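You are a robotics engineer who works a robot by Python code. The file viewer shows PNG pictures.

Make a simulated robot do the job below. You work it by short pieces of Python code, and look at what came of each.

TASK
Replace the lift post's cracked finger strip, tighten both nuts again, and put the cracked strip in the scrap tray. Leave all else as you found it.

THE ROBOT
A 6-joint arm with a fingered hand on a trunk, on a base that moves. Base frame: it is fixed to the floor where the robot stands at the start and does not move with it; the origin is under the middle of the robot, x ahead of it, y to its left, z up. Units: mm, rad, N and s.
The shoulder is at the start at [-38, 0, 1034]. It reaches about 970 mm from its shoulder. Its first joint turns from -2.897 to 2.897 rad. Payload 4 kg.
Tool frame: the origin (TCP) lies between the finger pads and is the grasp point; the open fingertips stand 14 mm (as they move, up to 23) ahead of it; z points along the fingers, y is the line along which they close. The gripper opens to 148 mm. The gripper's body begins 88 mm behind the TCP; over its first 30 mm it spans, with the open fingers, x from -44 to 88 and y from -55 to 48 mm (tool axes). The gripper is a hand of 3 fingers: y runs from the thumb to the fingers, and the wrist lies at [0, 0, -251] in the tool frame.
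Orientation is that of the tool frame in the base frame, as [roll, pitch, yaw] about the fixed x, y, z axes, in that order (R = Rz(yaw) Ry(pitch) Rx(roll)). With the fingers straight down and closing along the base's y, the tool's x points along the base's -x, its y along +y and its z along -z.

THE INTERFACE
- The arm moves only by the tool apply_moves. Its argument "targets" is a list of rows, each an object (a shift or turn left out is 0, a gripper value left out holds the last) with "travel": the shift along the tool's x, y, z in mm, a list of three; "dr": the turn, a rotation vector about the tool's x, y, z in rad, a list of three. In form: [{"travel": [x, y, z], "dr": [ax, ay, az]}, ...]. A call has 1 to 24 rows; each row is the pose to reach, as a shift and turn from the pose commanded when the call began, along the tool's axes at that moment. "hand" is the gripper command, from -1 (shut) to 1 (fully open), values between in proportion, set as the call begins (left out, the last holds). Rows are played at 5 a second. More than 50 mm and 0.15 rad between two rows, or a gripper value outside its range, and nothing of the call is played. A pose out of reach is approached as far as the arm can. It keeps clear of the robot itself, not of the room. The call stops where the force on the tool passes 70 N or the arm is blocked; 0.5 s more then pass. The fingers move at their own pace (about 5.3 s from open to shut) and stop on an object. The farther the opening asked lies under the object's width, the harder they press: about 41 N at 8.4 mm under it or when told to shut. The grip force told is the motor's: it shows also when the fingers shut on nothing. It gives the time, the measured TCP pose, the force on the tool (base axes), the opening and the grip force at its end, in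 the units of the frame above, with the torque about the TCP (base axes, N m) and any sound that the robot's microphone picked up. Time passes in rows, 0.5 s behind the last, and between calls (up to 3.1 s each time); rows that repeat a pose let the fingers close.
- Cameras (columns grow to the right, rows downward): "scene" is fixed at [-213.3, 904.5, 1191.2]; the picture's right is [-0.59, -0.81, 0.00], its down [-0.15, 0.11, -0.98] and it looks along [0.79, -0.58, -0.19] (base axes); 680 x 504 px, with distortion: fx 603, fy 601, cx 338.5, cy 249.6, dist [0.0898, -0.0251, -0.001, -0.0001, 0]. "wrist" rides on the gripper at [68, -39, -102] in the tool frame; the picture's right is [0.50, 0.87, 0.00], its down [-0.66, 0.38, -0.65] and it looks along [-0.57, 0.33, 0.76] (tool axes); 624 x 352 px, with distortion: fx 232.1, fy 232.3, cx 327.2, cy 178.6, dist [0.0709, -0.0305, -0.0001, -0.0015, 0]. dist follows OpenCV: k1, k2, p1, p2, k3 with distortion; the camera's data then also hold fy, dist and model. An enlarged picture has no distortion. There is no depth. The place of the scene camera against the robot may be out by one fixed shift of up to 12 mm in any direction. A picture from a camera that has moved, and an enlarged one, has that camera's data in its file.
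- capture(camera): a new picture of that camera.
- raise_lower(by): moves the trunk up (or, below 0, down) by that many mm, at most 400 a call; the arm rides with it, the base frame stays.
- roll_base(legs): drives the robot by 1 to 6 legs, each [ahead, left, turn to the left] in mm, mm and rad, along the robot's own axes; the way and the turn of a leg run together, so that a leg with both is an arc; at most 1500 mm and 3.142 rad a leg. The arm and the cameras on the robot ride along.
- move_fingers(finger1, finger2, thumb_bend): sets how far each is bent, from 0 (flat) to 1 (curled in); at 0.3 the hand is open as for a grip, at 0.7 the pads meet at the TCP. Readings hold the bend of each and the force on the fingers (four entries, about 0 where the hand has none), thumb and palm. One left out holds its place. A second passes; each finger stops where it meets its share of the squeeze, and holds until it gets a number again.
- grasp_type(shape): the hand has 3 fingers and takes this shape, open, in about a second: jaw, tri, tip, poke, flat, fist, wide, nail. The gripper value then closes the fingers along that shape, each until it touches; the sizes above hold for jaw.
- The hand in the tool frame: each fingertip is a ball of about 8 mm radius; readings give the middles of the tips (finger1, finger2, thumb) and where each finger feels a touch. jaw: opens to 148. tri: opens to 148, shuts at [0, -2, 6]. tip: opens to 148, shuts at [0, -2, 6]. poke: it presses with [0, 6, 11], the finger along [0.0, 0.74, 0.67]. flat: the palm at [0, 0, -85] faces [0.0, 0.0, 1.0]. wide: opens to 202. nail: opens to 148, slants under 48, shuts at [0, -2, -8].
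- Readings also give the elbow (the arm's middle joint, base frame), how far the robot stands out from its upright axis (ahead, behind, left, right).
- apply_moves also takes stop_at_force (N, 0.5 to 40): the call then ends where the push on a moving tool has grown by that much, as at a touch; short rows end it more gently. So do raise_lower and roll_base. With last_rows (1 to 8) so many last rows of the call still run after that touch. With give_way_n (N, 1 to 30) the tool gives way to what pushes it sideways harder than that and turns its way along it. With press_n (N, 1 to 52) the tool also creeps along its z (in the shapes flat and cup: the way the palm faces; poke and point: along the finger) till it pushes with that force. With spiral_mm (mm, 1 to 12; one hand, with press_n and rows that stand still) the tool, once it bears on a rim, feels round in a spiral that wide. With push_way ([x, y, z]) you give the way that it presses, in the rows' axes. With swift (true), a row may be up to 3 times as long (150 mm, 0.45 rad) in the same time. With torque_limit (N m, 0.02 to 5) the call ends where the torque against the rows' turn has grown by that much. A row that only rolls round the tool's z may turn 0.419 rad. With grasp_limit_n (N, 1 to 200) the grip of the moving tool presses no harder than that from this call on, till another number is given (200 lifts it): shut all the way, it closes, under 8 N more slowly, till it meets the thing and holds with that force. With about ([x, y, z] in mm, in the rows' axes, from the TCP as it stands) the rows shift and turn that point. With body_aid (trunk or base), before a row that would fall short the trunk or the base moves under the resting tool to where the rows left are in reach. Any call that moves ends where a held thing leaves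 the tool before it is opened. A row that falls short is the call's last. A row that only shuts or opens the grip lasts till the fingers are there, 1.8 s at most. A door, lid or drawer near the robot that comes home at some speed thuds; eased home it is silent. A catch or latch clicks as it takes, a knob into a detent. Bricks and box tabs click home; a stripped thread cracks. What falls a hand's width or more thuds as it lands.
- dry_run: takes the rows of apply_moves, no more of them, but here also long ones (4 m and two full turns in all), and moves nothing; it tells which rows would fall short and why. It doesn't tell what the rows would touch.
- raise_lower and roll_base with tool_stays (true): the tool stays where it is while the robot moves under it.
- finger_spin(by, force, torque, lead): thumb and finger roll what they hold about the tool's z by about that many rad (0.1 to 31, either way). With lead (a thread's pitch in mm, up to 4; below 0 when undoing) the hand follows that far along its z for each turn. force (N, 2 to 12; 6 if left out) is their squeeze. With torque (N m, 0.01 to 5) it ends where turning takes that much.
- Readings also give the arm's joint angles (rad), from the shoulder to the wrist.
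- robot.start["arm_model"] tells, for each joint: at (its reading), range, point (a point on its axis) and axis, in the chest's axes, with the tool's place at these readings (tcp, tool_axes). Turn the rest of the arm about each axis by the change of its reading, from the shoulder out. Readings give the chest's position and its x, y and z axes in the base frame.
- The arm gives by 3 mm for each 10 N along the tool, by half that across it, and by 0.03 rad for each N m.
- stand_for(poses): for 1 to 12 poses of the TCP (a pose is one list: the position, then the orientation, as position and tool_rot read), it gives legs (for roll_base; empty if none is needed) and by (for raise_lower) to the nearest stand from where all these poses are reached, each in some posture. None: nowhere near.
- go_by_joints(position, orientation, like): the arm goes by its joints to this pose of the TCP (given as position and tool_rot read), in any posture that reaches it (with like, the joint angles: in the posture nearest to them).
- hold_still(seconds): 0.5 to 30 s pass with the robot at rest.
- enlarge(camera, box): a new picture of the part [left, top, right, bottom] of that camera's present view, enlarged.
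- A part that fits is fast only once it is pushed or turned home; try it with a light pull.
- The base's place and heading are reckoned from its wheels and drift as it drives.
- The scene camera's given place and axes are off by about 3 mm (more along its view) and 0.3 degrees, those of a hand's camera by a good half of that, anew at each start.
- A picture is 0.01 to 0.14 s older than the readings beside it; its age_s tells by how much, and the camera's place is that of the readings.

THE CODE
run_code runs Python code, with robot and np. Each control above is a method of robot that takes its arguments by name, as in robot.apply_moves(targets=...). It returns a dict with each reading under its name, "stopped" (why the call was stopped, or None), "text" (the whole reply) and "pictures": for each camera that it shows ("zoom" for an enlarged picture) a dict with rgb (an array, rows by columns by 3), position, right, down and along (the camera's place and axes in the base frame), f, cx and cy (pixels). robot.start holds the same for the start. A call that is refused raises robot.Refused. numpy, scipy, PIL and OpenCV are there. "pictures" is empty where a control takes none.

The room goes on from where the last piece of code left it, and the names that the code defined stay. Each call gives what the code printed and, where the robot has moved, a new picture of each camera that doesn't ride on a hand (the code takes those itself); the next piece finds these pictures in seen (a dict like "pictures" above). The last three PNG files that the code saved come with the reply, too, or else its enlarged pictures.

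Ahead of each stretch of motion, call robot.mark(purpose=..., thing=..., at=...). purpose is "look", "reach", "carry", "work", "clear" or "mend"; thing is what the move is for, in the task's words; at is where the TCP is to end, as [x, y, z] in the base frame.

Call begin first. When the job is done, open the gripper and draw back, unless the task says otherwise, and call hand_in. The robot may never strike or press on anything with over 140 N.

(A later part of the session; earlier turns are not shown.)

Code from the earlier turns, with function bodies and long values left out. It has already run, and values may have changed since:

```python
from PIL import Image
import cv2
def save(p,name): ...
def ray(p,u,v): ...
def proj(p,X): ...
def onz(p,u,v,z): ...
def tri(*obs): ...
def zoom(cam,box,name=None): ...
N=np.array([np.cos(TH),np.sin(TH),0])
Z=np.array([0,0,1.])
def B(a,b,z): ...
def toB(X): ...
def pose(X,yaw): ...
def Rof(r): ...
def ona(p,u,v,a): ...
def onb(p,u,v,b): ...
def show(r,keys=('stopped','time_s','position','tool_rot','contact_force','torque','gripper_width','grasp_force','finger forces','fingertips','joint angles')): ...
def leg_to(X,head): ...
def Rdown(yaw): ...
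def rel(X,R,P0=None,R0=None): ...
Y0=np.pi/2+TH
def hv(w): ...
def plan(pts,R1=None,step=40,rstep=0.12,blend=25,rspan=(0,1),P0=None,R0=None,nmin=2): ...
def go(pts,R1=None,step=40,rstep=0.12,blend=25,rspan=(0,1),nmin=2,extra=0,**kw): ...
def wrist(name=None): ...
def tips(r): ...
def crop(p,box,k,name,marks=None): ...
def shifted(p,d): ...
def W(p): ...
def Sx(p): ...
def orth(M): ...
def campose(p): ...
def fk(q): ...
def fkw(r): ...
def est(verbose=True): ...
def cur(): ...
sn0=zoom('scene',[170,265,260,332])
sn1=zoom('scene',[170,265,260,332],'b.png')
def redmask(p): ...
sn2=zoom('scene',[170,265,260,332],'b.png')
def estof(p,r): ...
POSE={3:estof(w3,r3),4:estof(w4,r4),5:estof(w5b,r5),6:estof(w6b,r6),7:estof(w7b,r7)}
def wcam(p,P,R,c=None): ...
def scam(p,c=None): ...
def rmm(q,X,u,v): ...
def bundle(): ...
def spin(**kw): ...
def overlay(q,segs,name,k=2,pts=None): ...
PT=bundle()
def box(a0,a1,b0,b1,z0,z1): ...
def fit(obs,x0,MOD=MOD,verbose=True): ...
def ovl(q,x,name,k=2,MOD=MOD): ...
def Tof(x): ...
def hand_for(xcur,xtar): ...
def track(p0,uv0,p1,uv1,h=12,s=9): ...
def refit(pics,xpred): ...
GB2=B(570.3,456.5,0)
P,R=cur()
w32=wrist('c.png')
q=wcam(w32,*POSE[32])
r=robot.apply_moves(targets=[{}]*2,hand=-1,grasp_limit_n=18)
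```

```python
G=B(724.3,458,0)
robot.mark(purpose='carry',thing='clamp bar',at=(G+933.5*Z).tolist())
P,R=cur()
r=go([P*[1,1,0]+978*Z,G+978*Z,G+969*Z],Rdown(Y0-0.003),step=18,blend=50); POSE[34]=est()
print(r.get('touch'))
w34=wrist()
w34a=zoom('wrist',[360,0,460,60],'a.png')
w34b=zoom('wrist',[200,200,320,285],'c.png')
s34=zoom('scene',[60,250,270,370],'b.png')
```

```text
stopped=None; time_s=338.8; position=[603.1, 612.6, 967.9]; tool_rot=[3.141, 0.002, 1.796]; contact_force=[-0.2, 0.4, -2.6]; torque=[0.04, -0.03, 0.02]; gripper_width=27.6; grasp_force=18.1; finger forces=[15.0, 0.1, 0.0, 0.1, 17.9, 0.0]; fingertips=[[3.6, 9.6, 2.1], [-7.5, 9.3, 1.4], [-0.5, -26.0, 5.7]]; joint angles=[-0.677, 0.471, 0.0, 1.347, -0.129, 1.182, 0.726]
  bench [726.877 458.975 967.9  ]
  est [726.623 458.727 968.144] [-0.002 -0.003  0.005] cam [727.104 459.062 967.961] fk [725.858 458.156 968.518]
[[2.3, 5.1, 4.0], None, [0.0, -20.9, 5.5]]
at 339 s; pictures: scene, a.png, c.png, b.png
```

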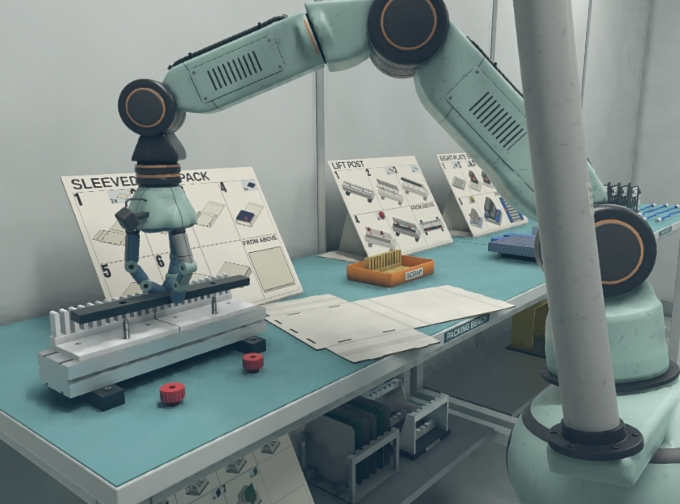

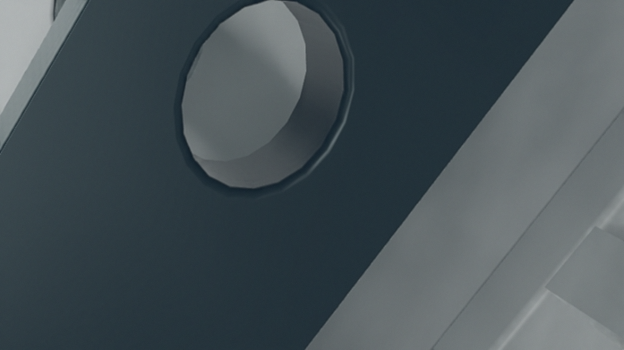

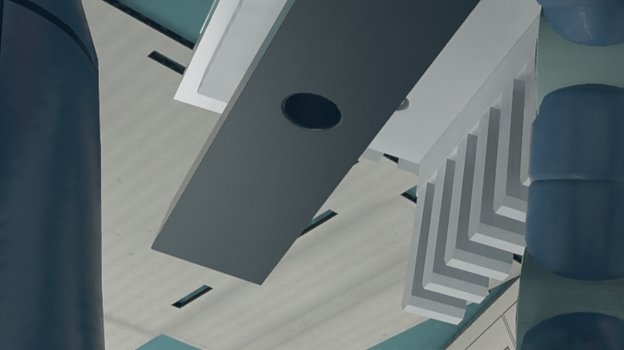

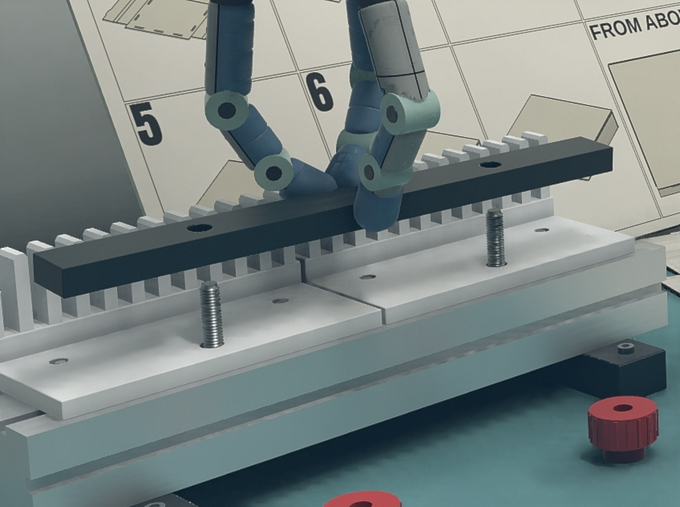

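```python
BM=dict(HL=(0,72,0),HR=(0,-72,0),FL=(-12,135,0),BL=(12,135,0),FR=(-12,-135,0),BR=(12,-135,0),FLb=(-12,135,-12),FRb=(-12,-135,-12),BLb=(12,135,-12))
qs=scam(s34); qa=wcam(w34a,*POSE[34]); qb=wcam(w34b,*POSE[34])
BREF=[(s34,0,'HL',200,228,16),(s34,0,'HR',490,165,13),(s34,0,'FL',62,267.5,9),(s34,0,'BL',33,253,7),(s34,0,'FR',613,148,7),(s34,0,'BR',580,137,7),(s34,0,'FLb',64,299,7),(s34,0,'FRb',612,170.5,7),(w34a,1,'HL',264,94,60),(w34b,2,'HR',311.5,111,36),(w34b,2,'FR',151,248,12),(w34b,2,'BR',261.5,285,12)]
x34=fit([([qs,qa,qb][k],n,u,v) for _,k,n,u,v,_ in BREF],[717,456,966],BM)
ovl(qs,x34,'a.png',MOD=BM); ovl(qb,x34,'b.png',MOD=BM)
```

```text
fit [717.279 457.106 968.031] [ 0.013 -0.057 -0.019] res [-0.2 -0.1 -0.2  0.   0.1  0.3 -0.2 -0.  -0.2 -0.3  0.1 -0.  -0.1 -0.2
  0.1  0.5 -0.4  0.1  0.   0.  -0.1  0.1  0.  -0.1]
at 339 s; pictures: a.png, b.png
```

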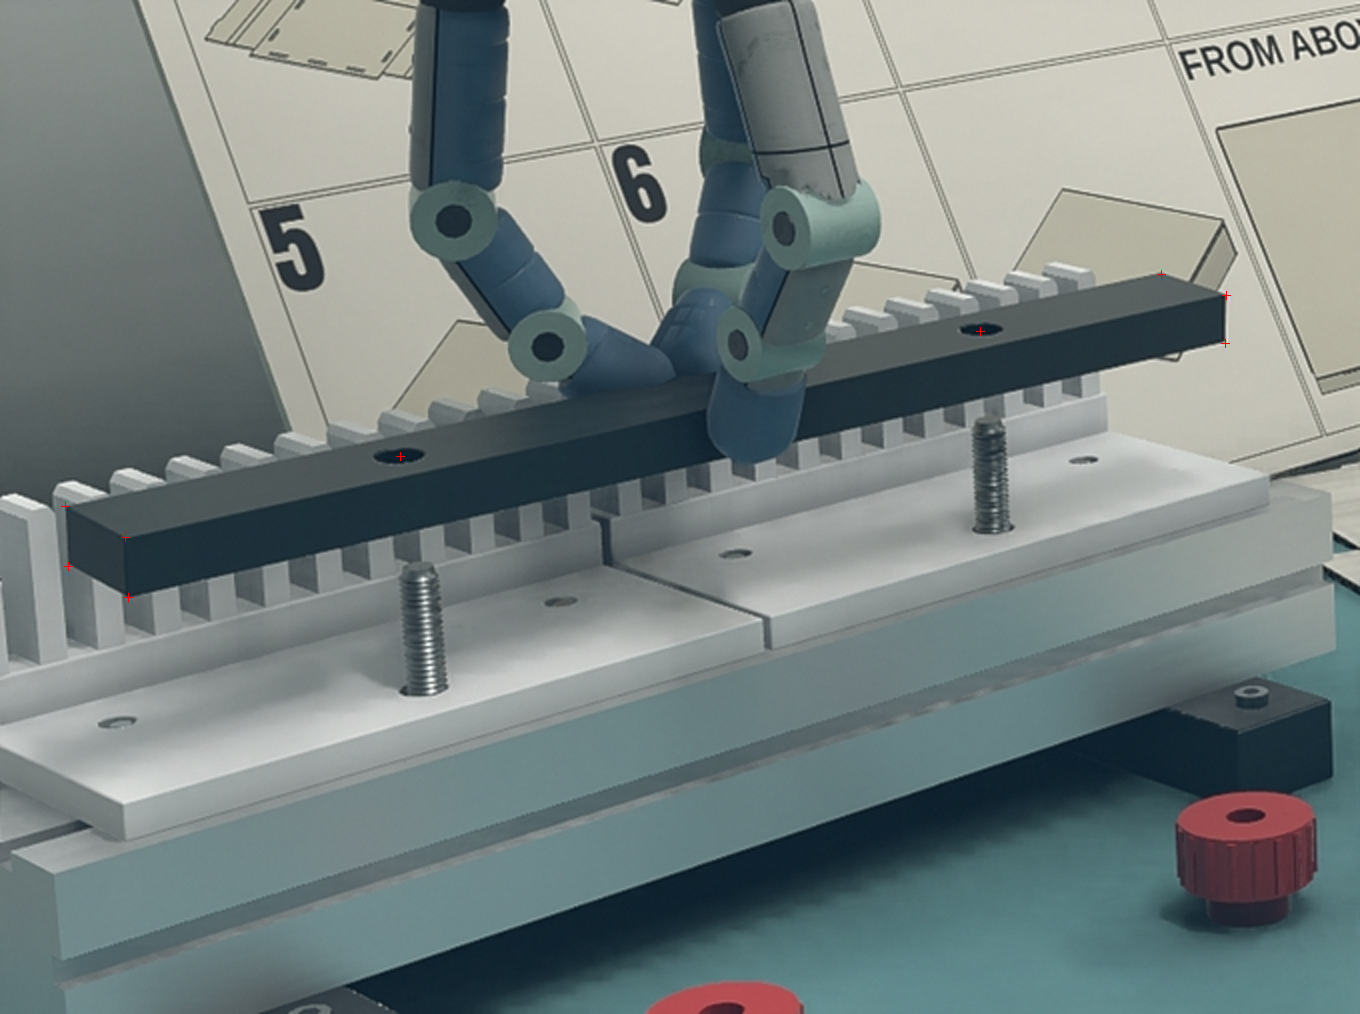

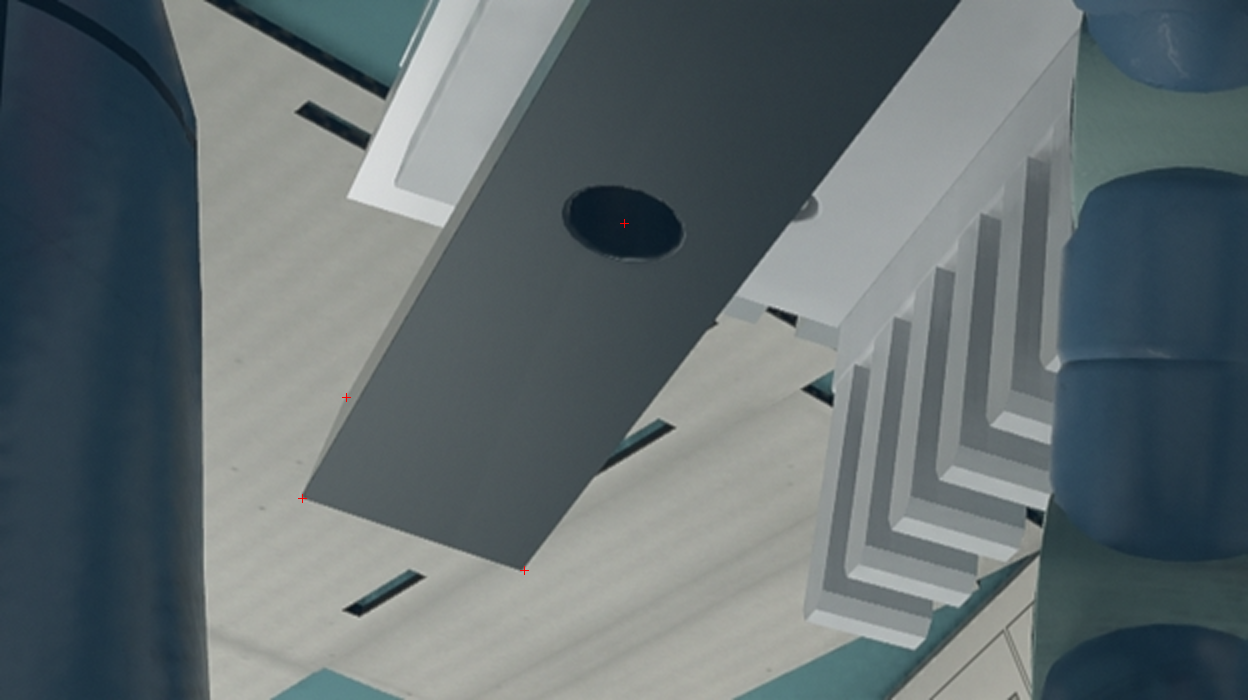

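```python
XB=np.array([716.2,455.8,960.5,0.002,-0.025,-0.007])
Pt,Rt=hand_for(x34,XB); print(toB(Pt))
r=go([Pt],Rt,step=3,rstep=.02,stop_at_force=3); est()
def barfit(xpred):
    pics=[zoom('scene',[60,250,270,370]),zoom('wrist',[360,0,460,60],'c.png'),zoom('wrist',[200,200,320,285])]
    P,R=cur(); qs=[scam(pics[0]),wcam(pics[1],P,R),wcam(pics[2],P,R)]; Pp,Rp=Tof(xpred); obs=[]
    for p0,k,n,u,v,h in BREF:
        if k==1: h=92
        uv,mx=track(p0,(u,v),pics[k],proj(qs[k],Pp+Rp@np.array(BM[n]))[0],h,s=[7,30,14][k])
        print(n,uv,round(mx,2),end='; ')
        if mx>.8: obs.append((qs[k],n,*uv))
    print(); x=fit(obs,xpred[:3],BM); ovl(qs[0],x,'a.png',MOD=BM); ovl(qs[2],x,'b.png',k=1,MOD=BM)
    Pp,Rp=Tof(x); print('hole bottoms',toB(Pp+Rp@np.array([0,72,-12])),toB(Pp+Rp@np.array([0,-72,-12])))
    return x
x35=barfit(XB)
```

```text
[725.521 457.537 960.294]
stopped=None; time_s=340.1; position=[601.6, 610.4, 961.6]; tool_rot=[-3.112, 0.007, 1.813]; contact_force=[-0.4, 0.1, -0.9]; torque=[0.02, -0.02, 0.01]; gripper_width=27.6; grasp_force=18.5; finger forces=[15.0, 0.0, 0.0, 0.0, 17.9, 0.0]; fingertips=[[3.6, 9.6, 2.1], [-7.5, 9.3, 1.4], [-0.5, -26.0, 5.7]]; joint angles=[-0.668, 0.489, 0.0, 1.339, -0.11, 1.197, 0.693]
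  bench [724.915 457.175 961.6  ]
  est [724.307 456.728 960.876] [ 0.028 -0.007 -0.013] cam [724.394 456.734 961.022] fk [723.848 456.466 960.276]
HL [208.06 247.23] 0.86; HR [494.293 180.025] 0.94; FL [ 73.879 288.284] 1.0; BL [ 44.135 275.499] 0.92; FR [616.292 160.97 ] 0.96; BR [581.016 151.136] 0.96; FLb [ 76.273 319.734] 0.87; FRb [615.675 183.422] 1.0; HL [264.431  94.221] 0.76; HR [311.405 110.868] 1.0; FR [150.927 247.819] 0.99; BR [261.438 284.749] 1.0; 
fit [714.889 455.721 960.77 ] [ 0.009 -0.031 -0.002] res [ 0.3 -0.2  0.  -0.3  0.2  0.3 -0.4 -0.1 -0.3 -0.7  0.8 -0.4  0.  -0.1
  0.1  0.1  0.3 -0.5  0.2 -0.4  0.3 -0.4]
hole bottoms [715.389 527.825 949.421] [715.137 383.831 948.132]
at 340 s; pictures: scene, c.png, a.png, b.png
```

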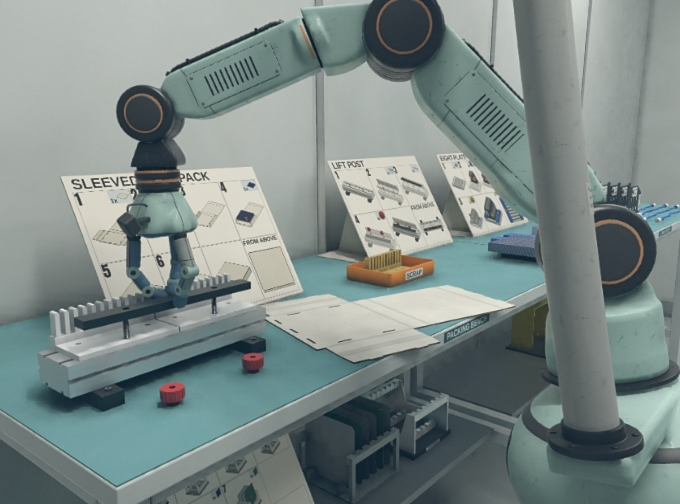

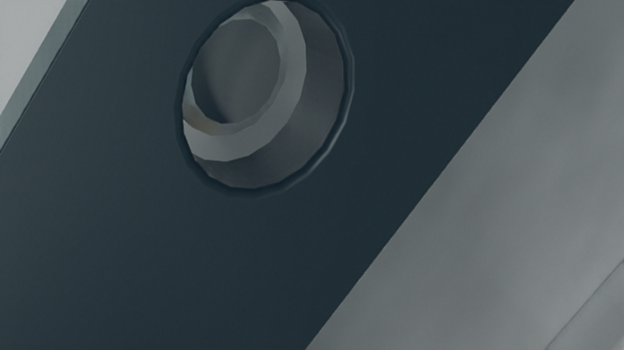

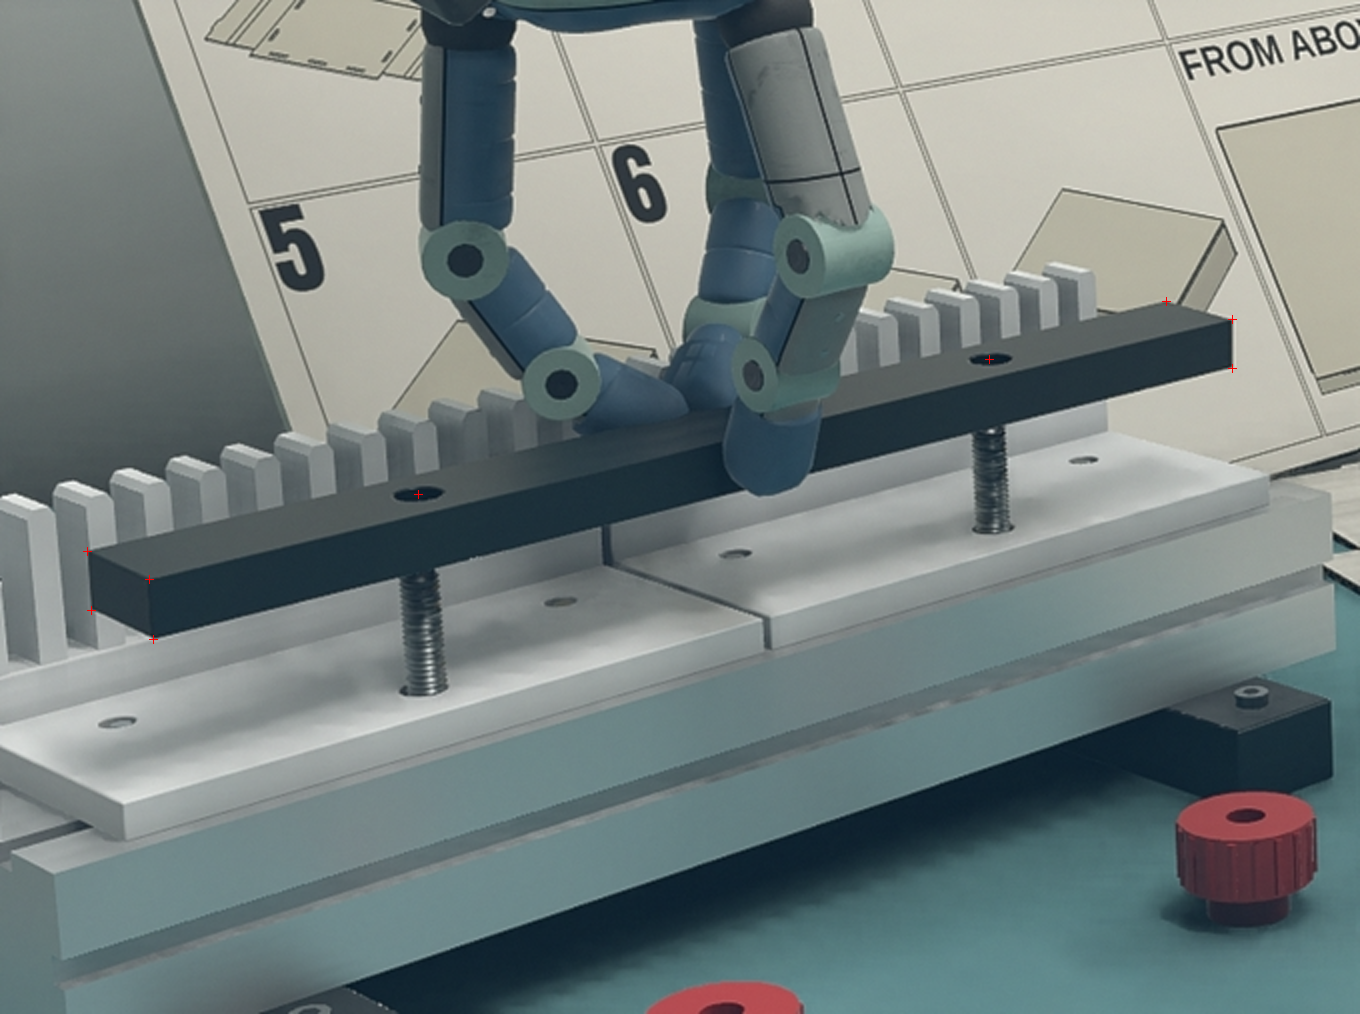

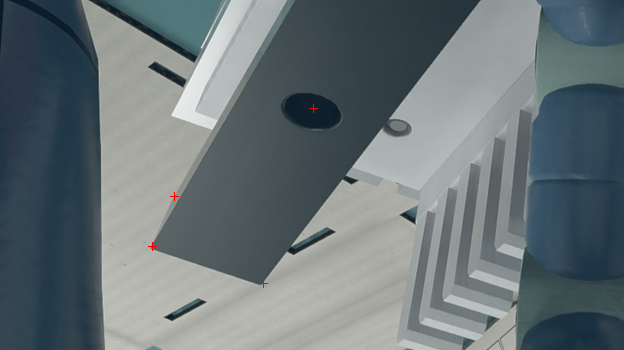

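```python
P,R=cur()
r=go([P+B(0.6,0.2,-2),P+B(0.6,0.2,-32)],step=3,blend=1,stop_at_force=5); est()
s36=zoom('scene',[60,270,270,370],'b.png')
w36=wrist('c.png')
```

```text
stopped=stopped in row 14: the force on the tool changed by as much as was asked; the commanded pose now lies on the row's line, as far along as the tool got; time_s=343.6; position=[600.8, 610.7, 931.4]; tool_rot=[-3.11, 0.007, 1.814]; contact_force=[-0.1, -0.5, -1.4]; torque=[-0.02, 0.0, 0.0]; gripper_width=27.6; grasp_force=18.3; finger forces=[16.1, 12.9, 0.0, 0.0, 18.8, 0.1]; fingertips=[[4.3, 8.1, 1.5], [-7.5, 9.3, 1.4], [-0.5, -26.0, 5.7]]; joint angles=[-0.661, 0.517, 0.0, 1.375, -0.112, 1.133, 0.695]
  bench [724.205 457.649 931.4  ]
  est [724.35  457.265 931.898] [ 0.029 -0.007 -0.012] cam [724.212 457.863 932.228] fk [724.609 456.278 931.759]
at 344 s; pictures: scene, b.png, c.png
```

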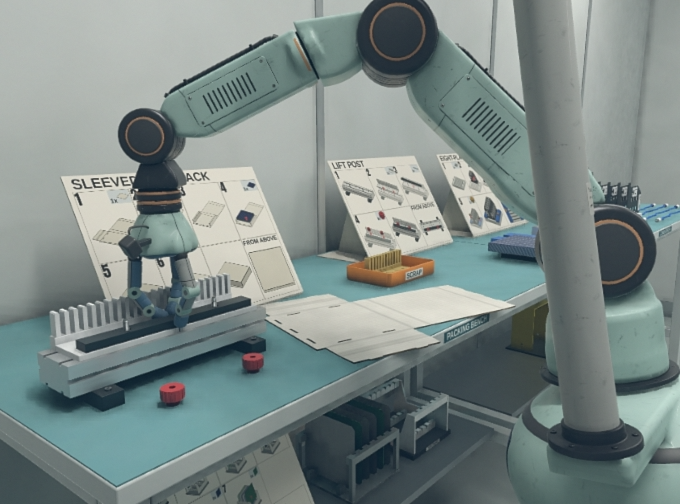

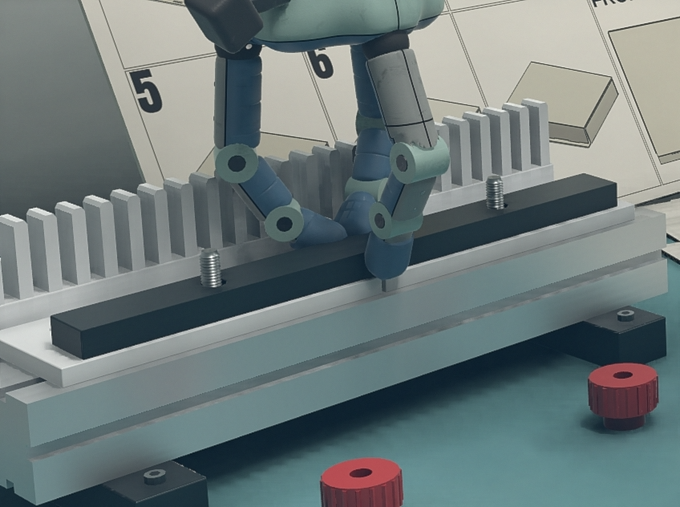

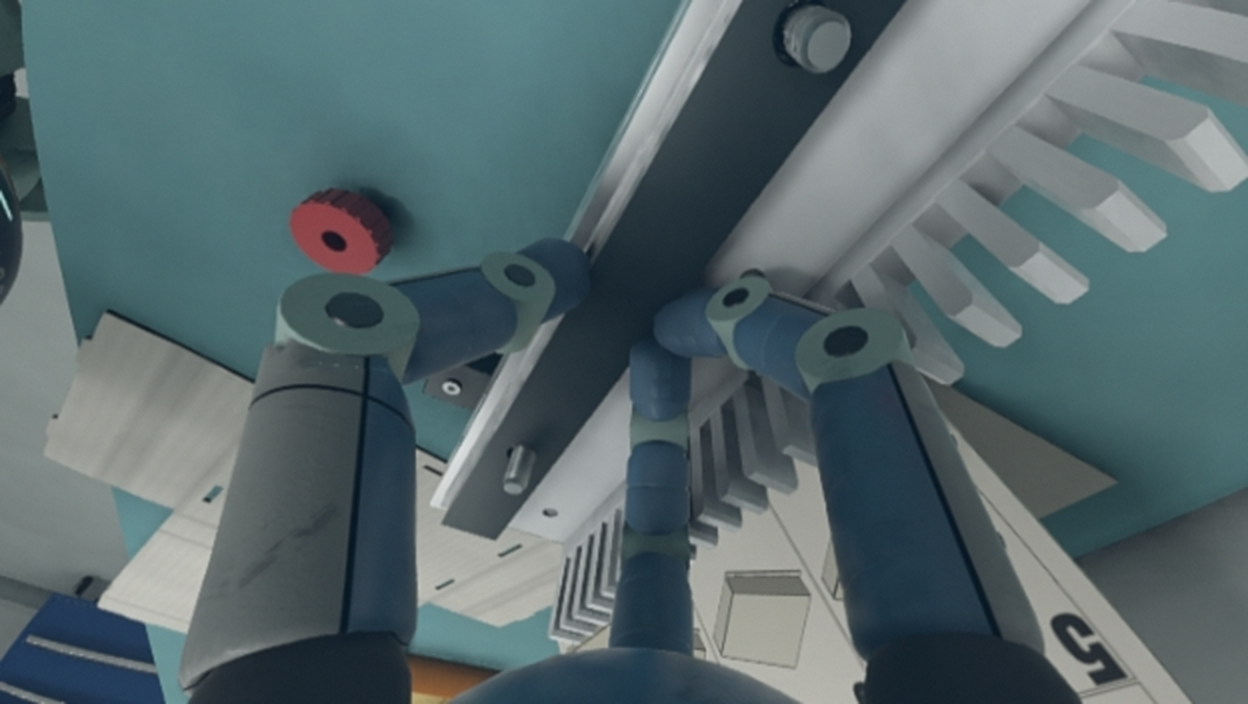

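```python
P,R=cur()
robot.mark(purpose='clear',thing='clamp bar',at=(P+45*Z).tolist())
show(robot.apply_moves(targets=[dict(travel=[0,0,-z]) for z in (0,.3,1,2,3)],hand=hv(44)))
PR=PT['parkR']*[1,1,0]
robot.mark(purpose='reach',thing='right nut',at=(PR+876*Z).tolist())
P,R=cur()
r=go([P*[1,1,0]+985*Z,PR+975*Z,PR+900*Z],Rdown(Y0+np.pi/2),step=25,rstep=.145,blend=25,rspan=(.2,.95)); POSE[37]=est()
w37b=zoom('wrist',[260,80,390,195],'a.png')
s37=zoom('scene',[60,270,290,390],'b.png')
```

```text
stopped=None; time_s=345.7; position=[600.9, 610.1, 934.1]; tool_rot=[-3.113, 0.004, 1.814]; contact_force=[0.2, 0.1, 1.4]; torque=[0.01, -0.04, 0.0]; gripper_width=44.5; grasp_force=0.0; finger forces=[1.5, 0.0, 0.0, 0.1, 0.0, 0.0]; fingertips=[[27.7, 15.0, 5.7], [-26.6, 15.3, 5.8], [-0.1, -29.0, 5.5]]; joint angles=[-0.661, 0.511, 0.0, 1.375, -0.112, 1.136, 0.695]
  bench [724.165 457.042 934.1  ]
stopped=None; time_s=349.7; position=[519.0, 521.9, 901.3]; tool_rot=[-3.135, -0.004, -2.915]; contact_force=[-0.3, -0.1, -0.4]; torque=[-0.03, -0.01, -0.02]; gripper_width=43.7; grasp_force=0.0; finger forces=[0.0, 0.0, 0.0, 0.0, 0.0, 0.1]; fingertips=[[25.1, 15.0, 6.4], [-26.6, 15.3, 5.8], [-0.1, -29.0, 5.5]]; joint angles=[-0.681, 0.264, 0.0, 1.922, -0.162, 0.826, -0.78]
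  bench [624.314 389.836 901.3  ]
  est [623.536 389.837 900.801] [ 0.009 -0.001 -1.567] cam [623.144 390.091 900.905] fk [623.595 389.511 900.382]
at 350 s; pictures: scene, a.png, b.png
```

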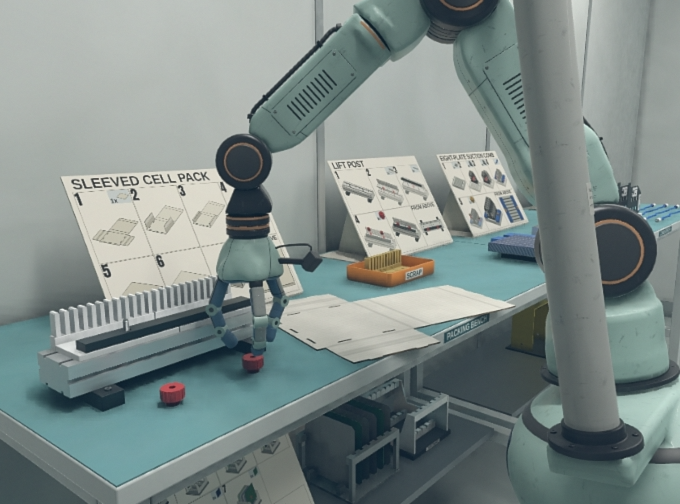

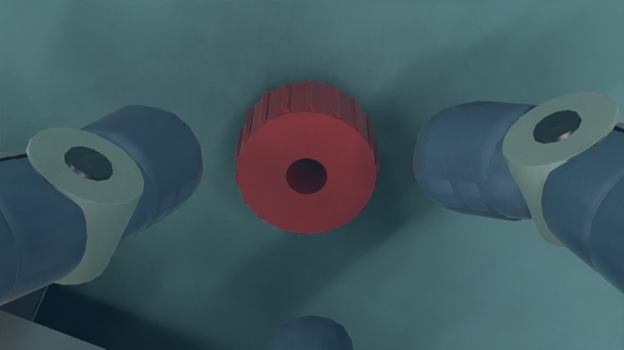

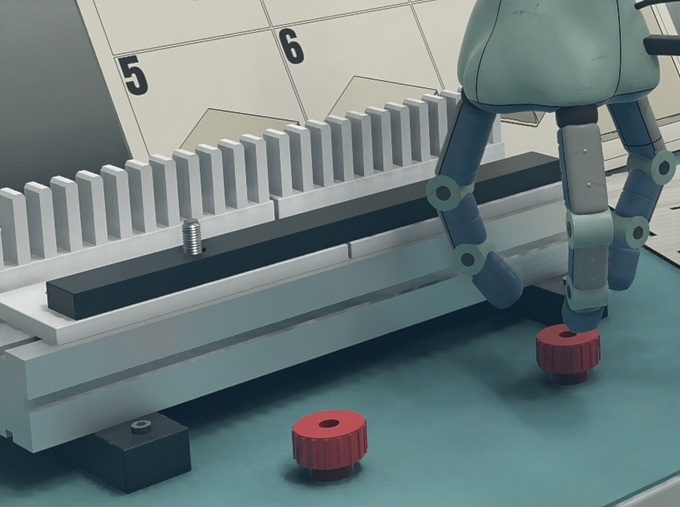

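```python
X=onz(wcam(w37b,*POSE[37]),306.5,176,873.6); print(toB(X))
PR=(X*[1,1,0]+PR)/2
r=go([PR+875.8*Z],Rdown(Y0+np.pi/2),step=10,stop_at_force=5); est()
r=robot.apply_moves(targets=[{}],hand=-1,grasp_limit_n=10); show(r); print(r.get('touch')); Pg,_=est()
w38b=zoom('wrist',[260,100,390,215],'a.png')
if 24<r['gripper_width']<32 and min(r['finger forces'][i] for i in (0,1,4))>2:
    NR=B(715.9,383.85,0); hN=Pg[2]-851.4
    robot.mark(purpose='carry',thing='right nut',at=(NR+(936.5+hN)*Z).tolist())
    r=go([Pg*[1,1,0]+992*Z,NR+992*Z,NR+(950+hN)*Z],Rdown(Y0+np.pi),step=25,rstep=.145,blend=30,rspan=(.06,.92)); POSE[39]=est()
    w39b=zoom('wrist',[260,100,390,215],'b.png')
    s39=zoom('scene',[170,255,260,322],'c.png')
```

```text
[624.781 389.672 873.6  ]
stopped=None; time_s=351.2; position=[521.3, 522.3, 875.5]; tool_rot=[3.141, 0.0, -2.907]; contact_force=[-0.6, -1.0, 0.2]; torque=[0.02, 0.05, -0.04]; gripper_width=43.7; grasp_force=0.1; finger forces=[0.1, 0.0, 0.1, 0.1, 0.0, 0.1]; fingertips=[[25.1, 15.0, 6.4], [-26.6, 15.3, 5.8], [-0.1, -29.0, 5.5]]; joint angles=[-0.672, 0.304, 0.0, 1.946, -0.171, 0.752, -0.784]
  bench [626.645 389.701 875.5  ]
  est [625.705 389.667 875.06 ] [-0.001 -0.001 -1.576] cam [625.719 389.593 874.748] fk [625.151 389.743 875.209]
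stopped=None; time_s=352.3; position=[520.7, 523.5, 875.2]; tool_rot=[3.141, 0.0, -2.907]; contact_force=[0.3, 1.2, 0.1]; torque=[0.01, -0.01, -0.02]; gripper_width=24.6; grasp_force=6.5; finger forces=[6.3, 6.1, 0.1, 0.1, 6.0, 0.0]; fingertips=[[18.2, 10.4, 6.5], [-17.2, 10.1, 6.3], [-0.3, -20.9, 6.4]]; joint angles=[-0.672, 0.304, 0.0, 1.946, -0.171, 0.752, -0.784]
  bench [626.334 391.006 875.2  ]
[[12.8, 7.0, 5.7], [-12.0, 7.0, 6.1], [0.0, -14.7, 5.9]]
  est [625.614 390.161 875.137] [-0.001 -0.001 -1.576] cam [625.653 390.111 875.053] fk [625.151 389.743 875.209]
stopped=None; time_s=356.0; position=[608.7, 537.5, 974.3]; tool_rot=[3.139, 0.004, -1.346]; contact_force=[0.2, -0.2, 0.5]; torque=[-0.03, 0.02, -0.04]; gripper_width=24.6; grasp_force=6.8; finger forces=[7.1, 6.5, 0.0, 0.1, 7.1, 0.0]; fingertips=[[18.2, 10.4, 6.5], [-17.2, 10.1, 6.3], [-0.3, -20.9, 6.4]]; joint angles=[-0.571, 0.321, 0.0, 1.564, -0.108, 1.101, -2.522]
  bench [715.209 384.576 974.3  ]
  est [714.968 384.271 974.095] [-0.005  0.003 -3.138] cam [714.605 384.48  973.728] fk [715.297 383.83  974.451]
at 356 s; pictures: scene, a.png, b.png, c.png
```

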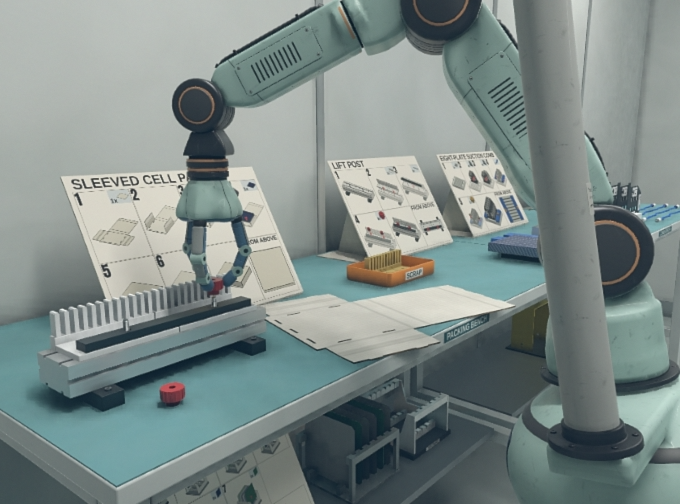

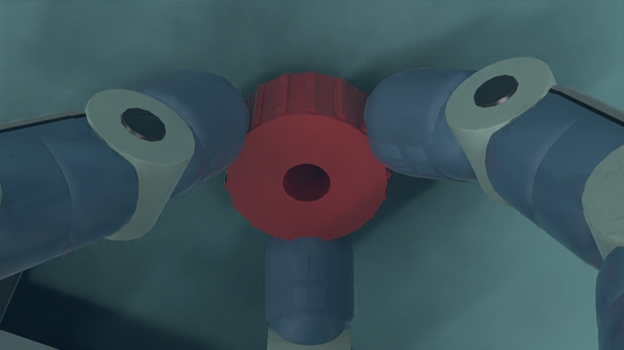

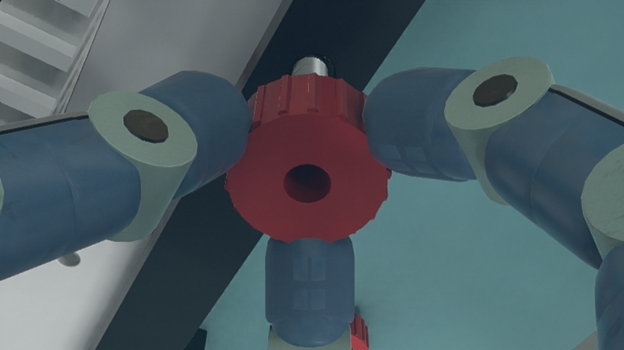

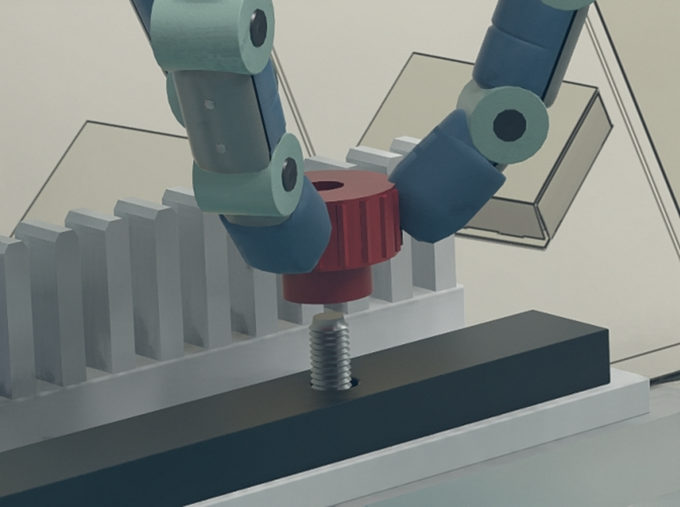

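```python
X,e=tri((scam(s39),326,185.5),(wcam(w39b,*POSE[39]),307,183)); print(toB(X),e)
print('stud in wrist',proj(wcam(w39b,*POSE[39]),[NR+931.4*Z,NR+936*Z]))
P,R=cur(); d=(NR-X)*[1,1,0]; print(toB(d))
if np.linalg.norm(d)<2:
    r=go([P+.7*d-2*Z,P+.7*d-19*Z],step=2,blend=1,stop_at_force=3); est()
    w40b=zoom('wrist',[260,100,390,215],'b.png')
    s40=zoom('scene',[170,265,260,332],'c.png')
    m=redmask(s40); ys,xs=np.nonzero(m); print(xs.min(),xs.max(),ys.min(),ys.max())
```

```text
[715.187 383.815 972.785] [0.31, 0.31]
stud in wrist [[307.621  71.215]
 [307.382  81.243]]
[ 0.713  0.035 -0.   ]
stopped=stopped in row 10: the force on the tool changed by as much as was asked; the commanded pose now lies on the row's line, as far along as the tool got; time_s=358.5; position=[609.4, 538.0, 959.1]; tool_rot=[3.139, 0.004, -1.346]; contact_force=[-2.9, 2.0, 1.6]; torque=[0.02, 0.01, 0.02]; gripper_width=24.3; grasp_force=9.6; finger forces=[8.0, 8.4, 0.0, 0.1, 8.1, 0.0]; fingertips=[[17.3, 10.2, 6.0], [-17.2, 10.1, 6.3], [0.5, -20.2, 6.7]]; joint angles=[-0.565, 0.335, 0.0, 1.585, -0.108, 1.066, -2.524]
  bench [716.004 384.903 959.1  ]
  est [715.684 383.62  959.401] [-0.006  0.004 -3.138] cam [715.433 383.862 959.063] fk [715.824 382.576 960.009]
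314 404 162 294
at 358 s; pictures: scene, b.png, c.png
```

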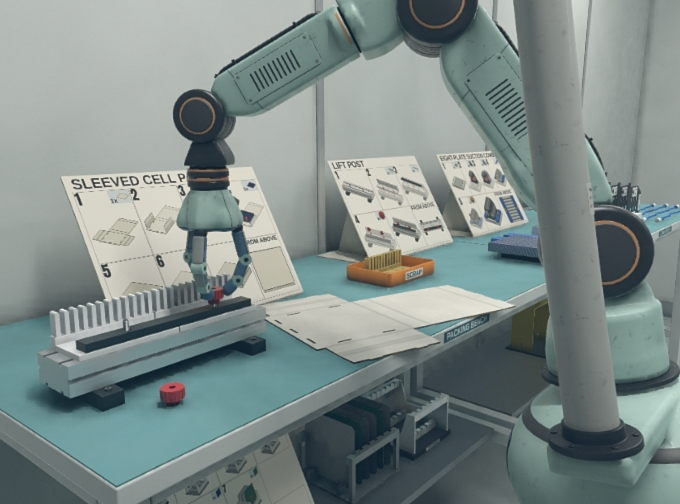

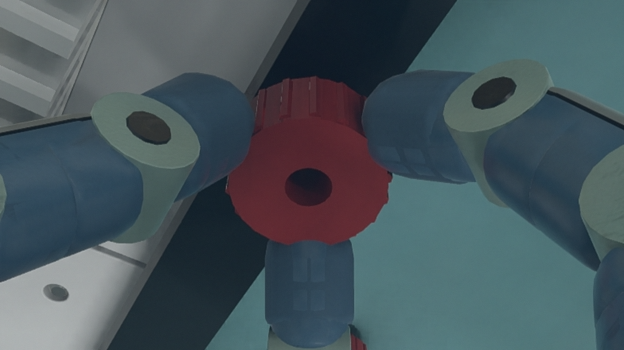

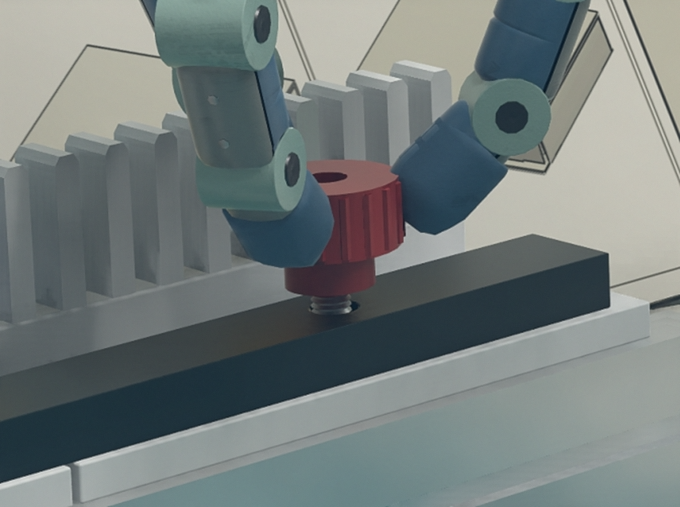

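```python
robot.mark(purpose='work',thing='right nut',at=(NR+956*Z).tolist())
r=spin(by=6.28,force=6,torque=0.15,lead=1.25)
wz=zoom('wrist',[260,100,390,215],'b.png')
s41=zoom('scene',[170,265,260,332],'c.png')
m=redmask(s41); ys,xs=np.nonzero(m); print(xs.min(),xs.max(),ys.min(),ys.max())
```

```text
time_s: 373.7 | position: [610.4, 537.4, 958.2] | tool_rot: [3.14, -0.001, 1.804] | contact_force: [-0.1, 0.3, 0.0] | mean force: [-0.53, -0.25, 0.06] | torque: [-0.02, -0.02, 0.0] | gripper_width: 32.0 | grasp_force: 0.2 | finger forces: [0.0, 0.0, 0.0, 0.0, 0.0, 0.0] | fingertips: [[22.3, 11.4, 6.1], [-21.0, 11.9, 6.2], [0.2, -25.2, 5.9]] | joint angles: [-0.567, 0.337, 0.0, 1.588, -0.113, 1.061, 0.616] | fingers rolled: 6.283 | strokes: 3
  est [716.009 383.214 958.281] [-0.002  0.001 -0.002] cam [715.817 383.163 958.463] fk [715.782 382.779 958.092]
254 380 166 299
at 374 s; pictures: scene, b.png, c.png
```

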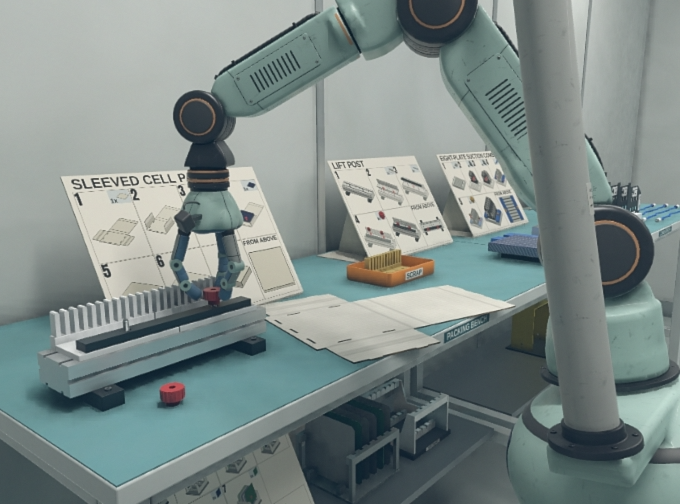

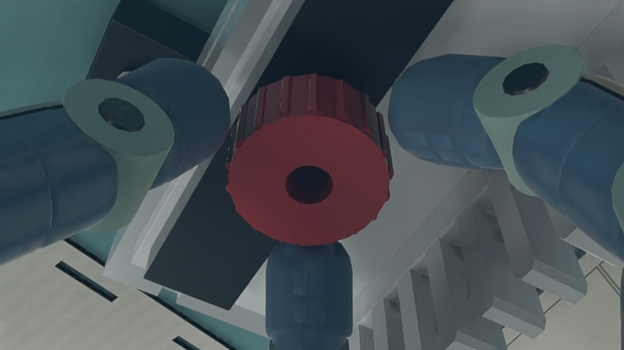

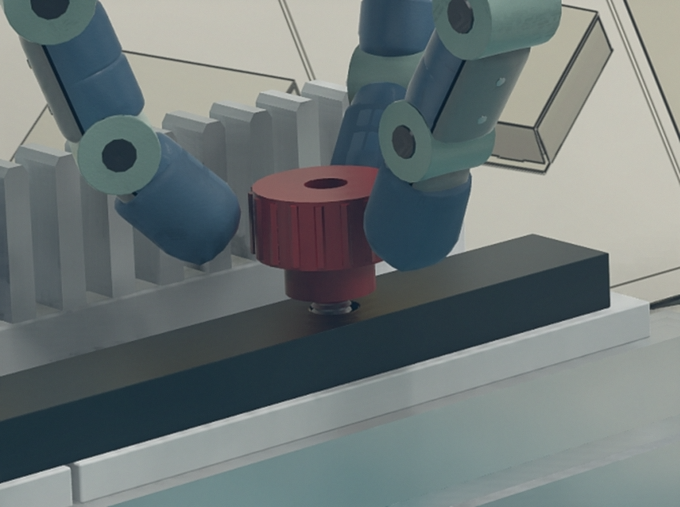

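```python
r=spin(by=25,force=6,torque=0.15,lead=0.6)
wz=zoom('wrist',[260,100,390,215],'b.png')
s42=zoom('scene',[170,265,260,332],'c.png')
m=redmask(s42); ys,xs=np.nonzero(m); print(xs.min(),xs.max(),ys.min(),ys.max())
```

```text
time_s: 440.1 | position: [608.6, 538.0, 955.0] | tool_rot: [-3.14, 0.001, 0.422] | contact_force: [-0.3, 0.4, 0.1] | mean force: [-0.09, -0.3, 0.37] | torque: [0.0, 0.01, -0.01] | gripper_width: 31.4 | grasp_force: 0.1 | finger forces: [0.2, 0.0, 0.0, 0.0, 0.0, 0.1] | fingertips: [[22.4, 11.2, 5.3], [-21.4, 14.9, 6.0], [0.2, -25.2, 5.9]] | joint angles: [-0.569, 0.342, 0.0, 1.59, -0.112, 1.056, 1.997] | fingers rolled: 20.281 | strokes: 9 | stopped: the twist at the wrist rose to the torque asked for
  est [714.662 384.883 954.92 ] [ 0.003 -0.     1.377] cam [714.174 385.27  954.89 ] fk [714.968 384.271 954.912]
269 403 186 289
at 440 s; pictures: scene, b.png, c.png
```

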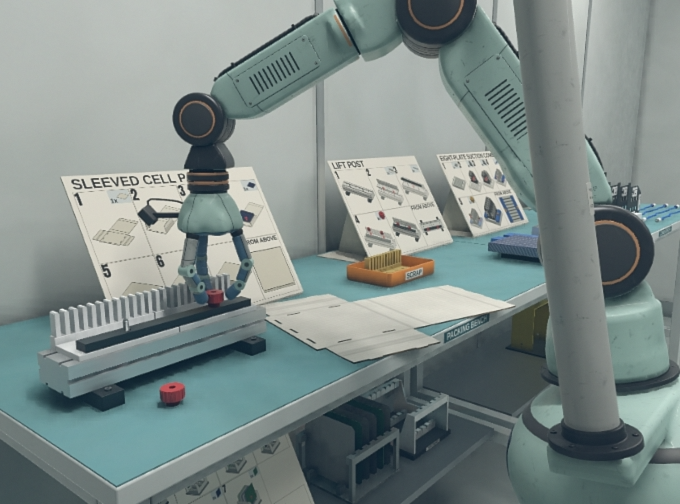

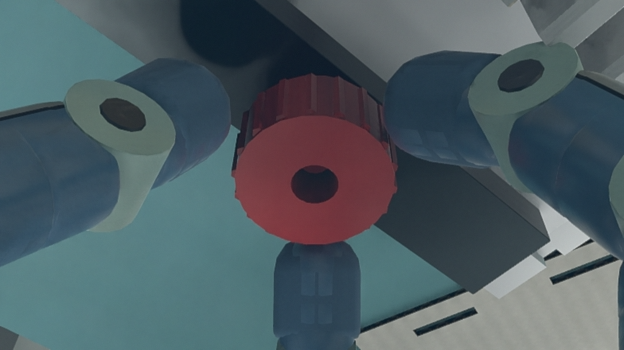

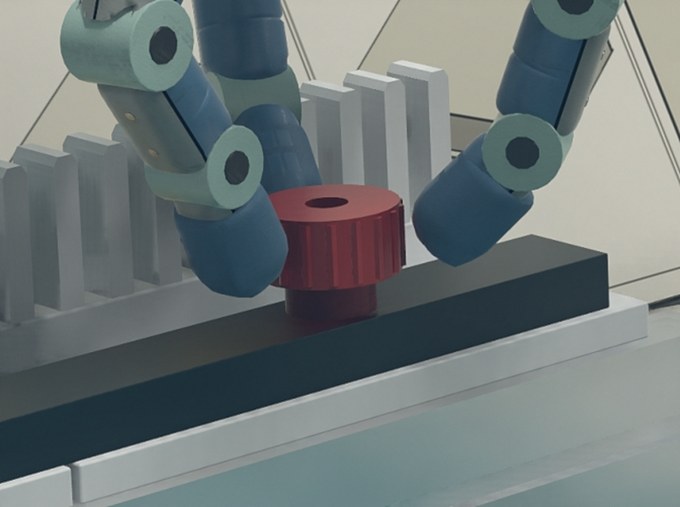

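```python
def holec(p,u,v,rx,ry):
    a=p['rgb'][...,0].astype(float); yy,xx=np.mgrid[:a.shape[0],:a.shape[1]]
    e=((xx-u)/rx)**2+((yy-v)/ry)**2
    out=np.median(a[(e>1.9)&(e<3)]); inn=np.percentile(a[e<.5],85)
    w=np.clip((out-a)/(out-inn),0,1)*(e<2.2); w=np.clip((w-.25)/.5,0,1)
    return (w*xx).sum()/w.sum(),(w*yy).sum()/w.sum(),w.sum()
print(holec(sn0,326,201,22,5.5),holec(s42,326,202,22,5.5),holec(sn1,326,195,22,5.5),holec(sn2,326,180,22,5.5),holec(s41,326,183.5,22,5.5))
im=np.hstack([cv2.resize(p['rgb'][170:330,240:420],None,fx=4,fy=4,interpolation=cv2.INTER_CUBIC) for p in (sn0,s42)]); Image.fromarray(im).save('a.png')
```

```text
(np.float64(326.4961321573163), np.float64(201.1559608155003), np.float64(359.2727272727273)) (np.float64(326.0073491511896), np.float64(202.14522055767083), np.float64(362.30722891566273)) (np.float64(322.7231628719901), np.float64(195.31619356751608), np.float64(405.57594936708864)) (np.float64(322.910649672393), np.float64(180.49095413501968), np.float64(393.2948717948718)) (np.float64(325.8062585800275), np.float64(183.04957935865394), np.float64(359.60759493670884))
at 440 s; pictures: a.png
```

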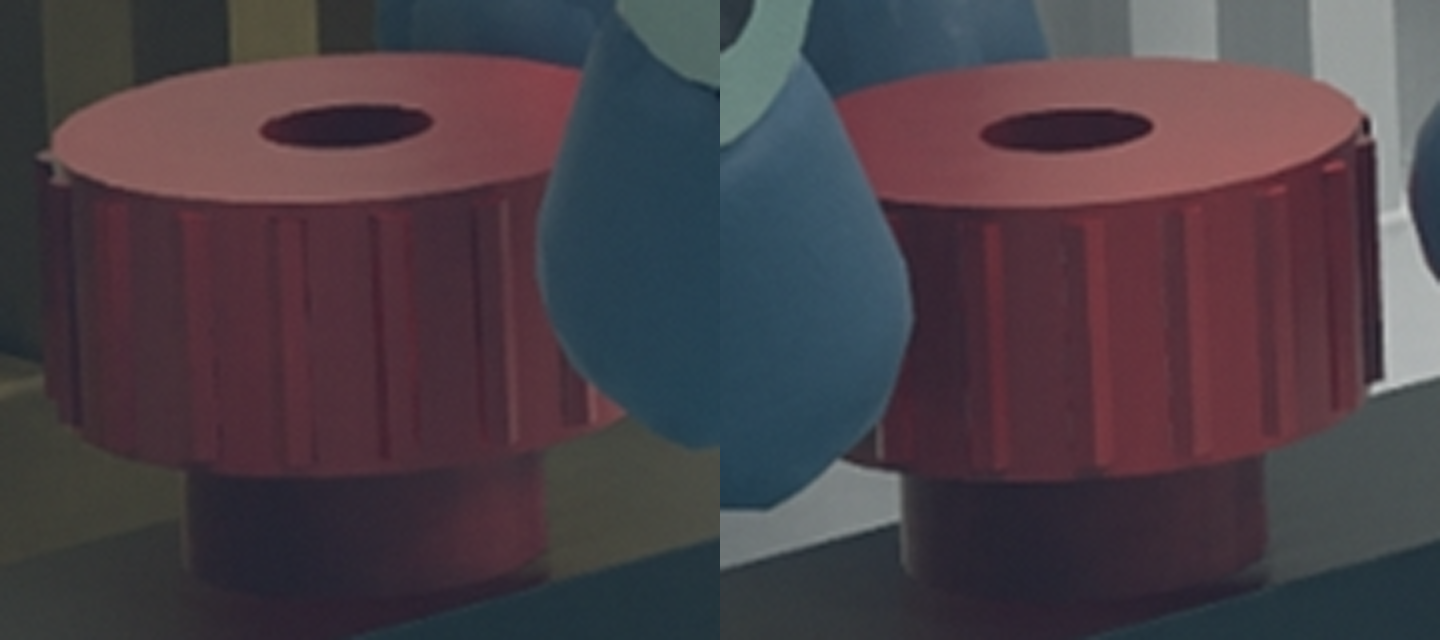

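```python
P,R=cur()
row=rel(NR-0.3*N+956.3*Z,R,P,R)
r=robot.apply_moves(targets=[row]*5,hand=-1,grasp_limit_n=22); show(r); est()
def turn(a,n,**kw):
    rows=[dict(dr=[0,0,a*(i+1)/n]) for i in range(n)]
    r=robot.apply_moves(targets=rows,**kw); show(r,('stopped','time_s','contact_force','torque','grasp_force','finger forces','fingertips','joint angles'))
    for l in r['text'].split('\n'):
        if 'sound' in l or 'heard' in l: print(l)
    return r
wt0=zoom('wrist',[290,125,355,185],'a.png')
r=turn(0.2,4,torque_limit=0.5)
wt1=zoom('wrist',[290,125,355,185],'b.png')
s43=zoom('scene',[170,265,260,332],'c.png'); print(holec(s43,326,202,22,5.5))
```

```text
stopped=None; time_s=441.2; position=[610.2, 537.9, 954.9]; tool_rot=[-3.14, 0.001, 0.424]; contact_force=[-1.0, 0.4, 0.4]; torque=[0.04, 0.02, 0.03]; gripper_width=24.1; grasp_force=21.5; finger forces=[18.7, 19.1, 0.1, 0.1, 20.8, 0.0]; fingertips=[[16.8, 8.5, 5.1], [-16.2, 11.6, 5.3], [-0.2, -18.9, 5.8]]; joint angles=[-0.565, 0.342, 0.0, 1.588, -0.11, 1.058, 1.991]
  bench [716.76  384.623 954.9  ]
  est [716.522 383.224 955.397] [ 0.004 -0.001  1.376] cam [716.778 382.904 955.654] fk [716.056 382.836 955.35 ]
stopped=None; time_s=442.5; contact_force=[-2.6, 1.2, 0.6]; torque=[0.06, 0.02, 0.13]; grasp_force=22.3; finger forces=[19.6, 20.7, 0.0, 0.1, 20.5, 0.0]; fingertips=[[17.5, 7.6, 5.6], [-14.9, 13.2, 5.1], [-0.2, -18.9, 5.8]]; joint angles=[-0.565, 0.34, 0.0, 1.588, -0.106, 1.058, 2.182]
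  bench [716.783 384.721 954.9  ]
(np.float64(326.1267060539206), np.float64(202.2093818943275), np.float64(366.3424657534247))
at 442 s; pictures: scene, a.png, b.png, c.png
```

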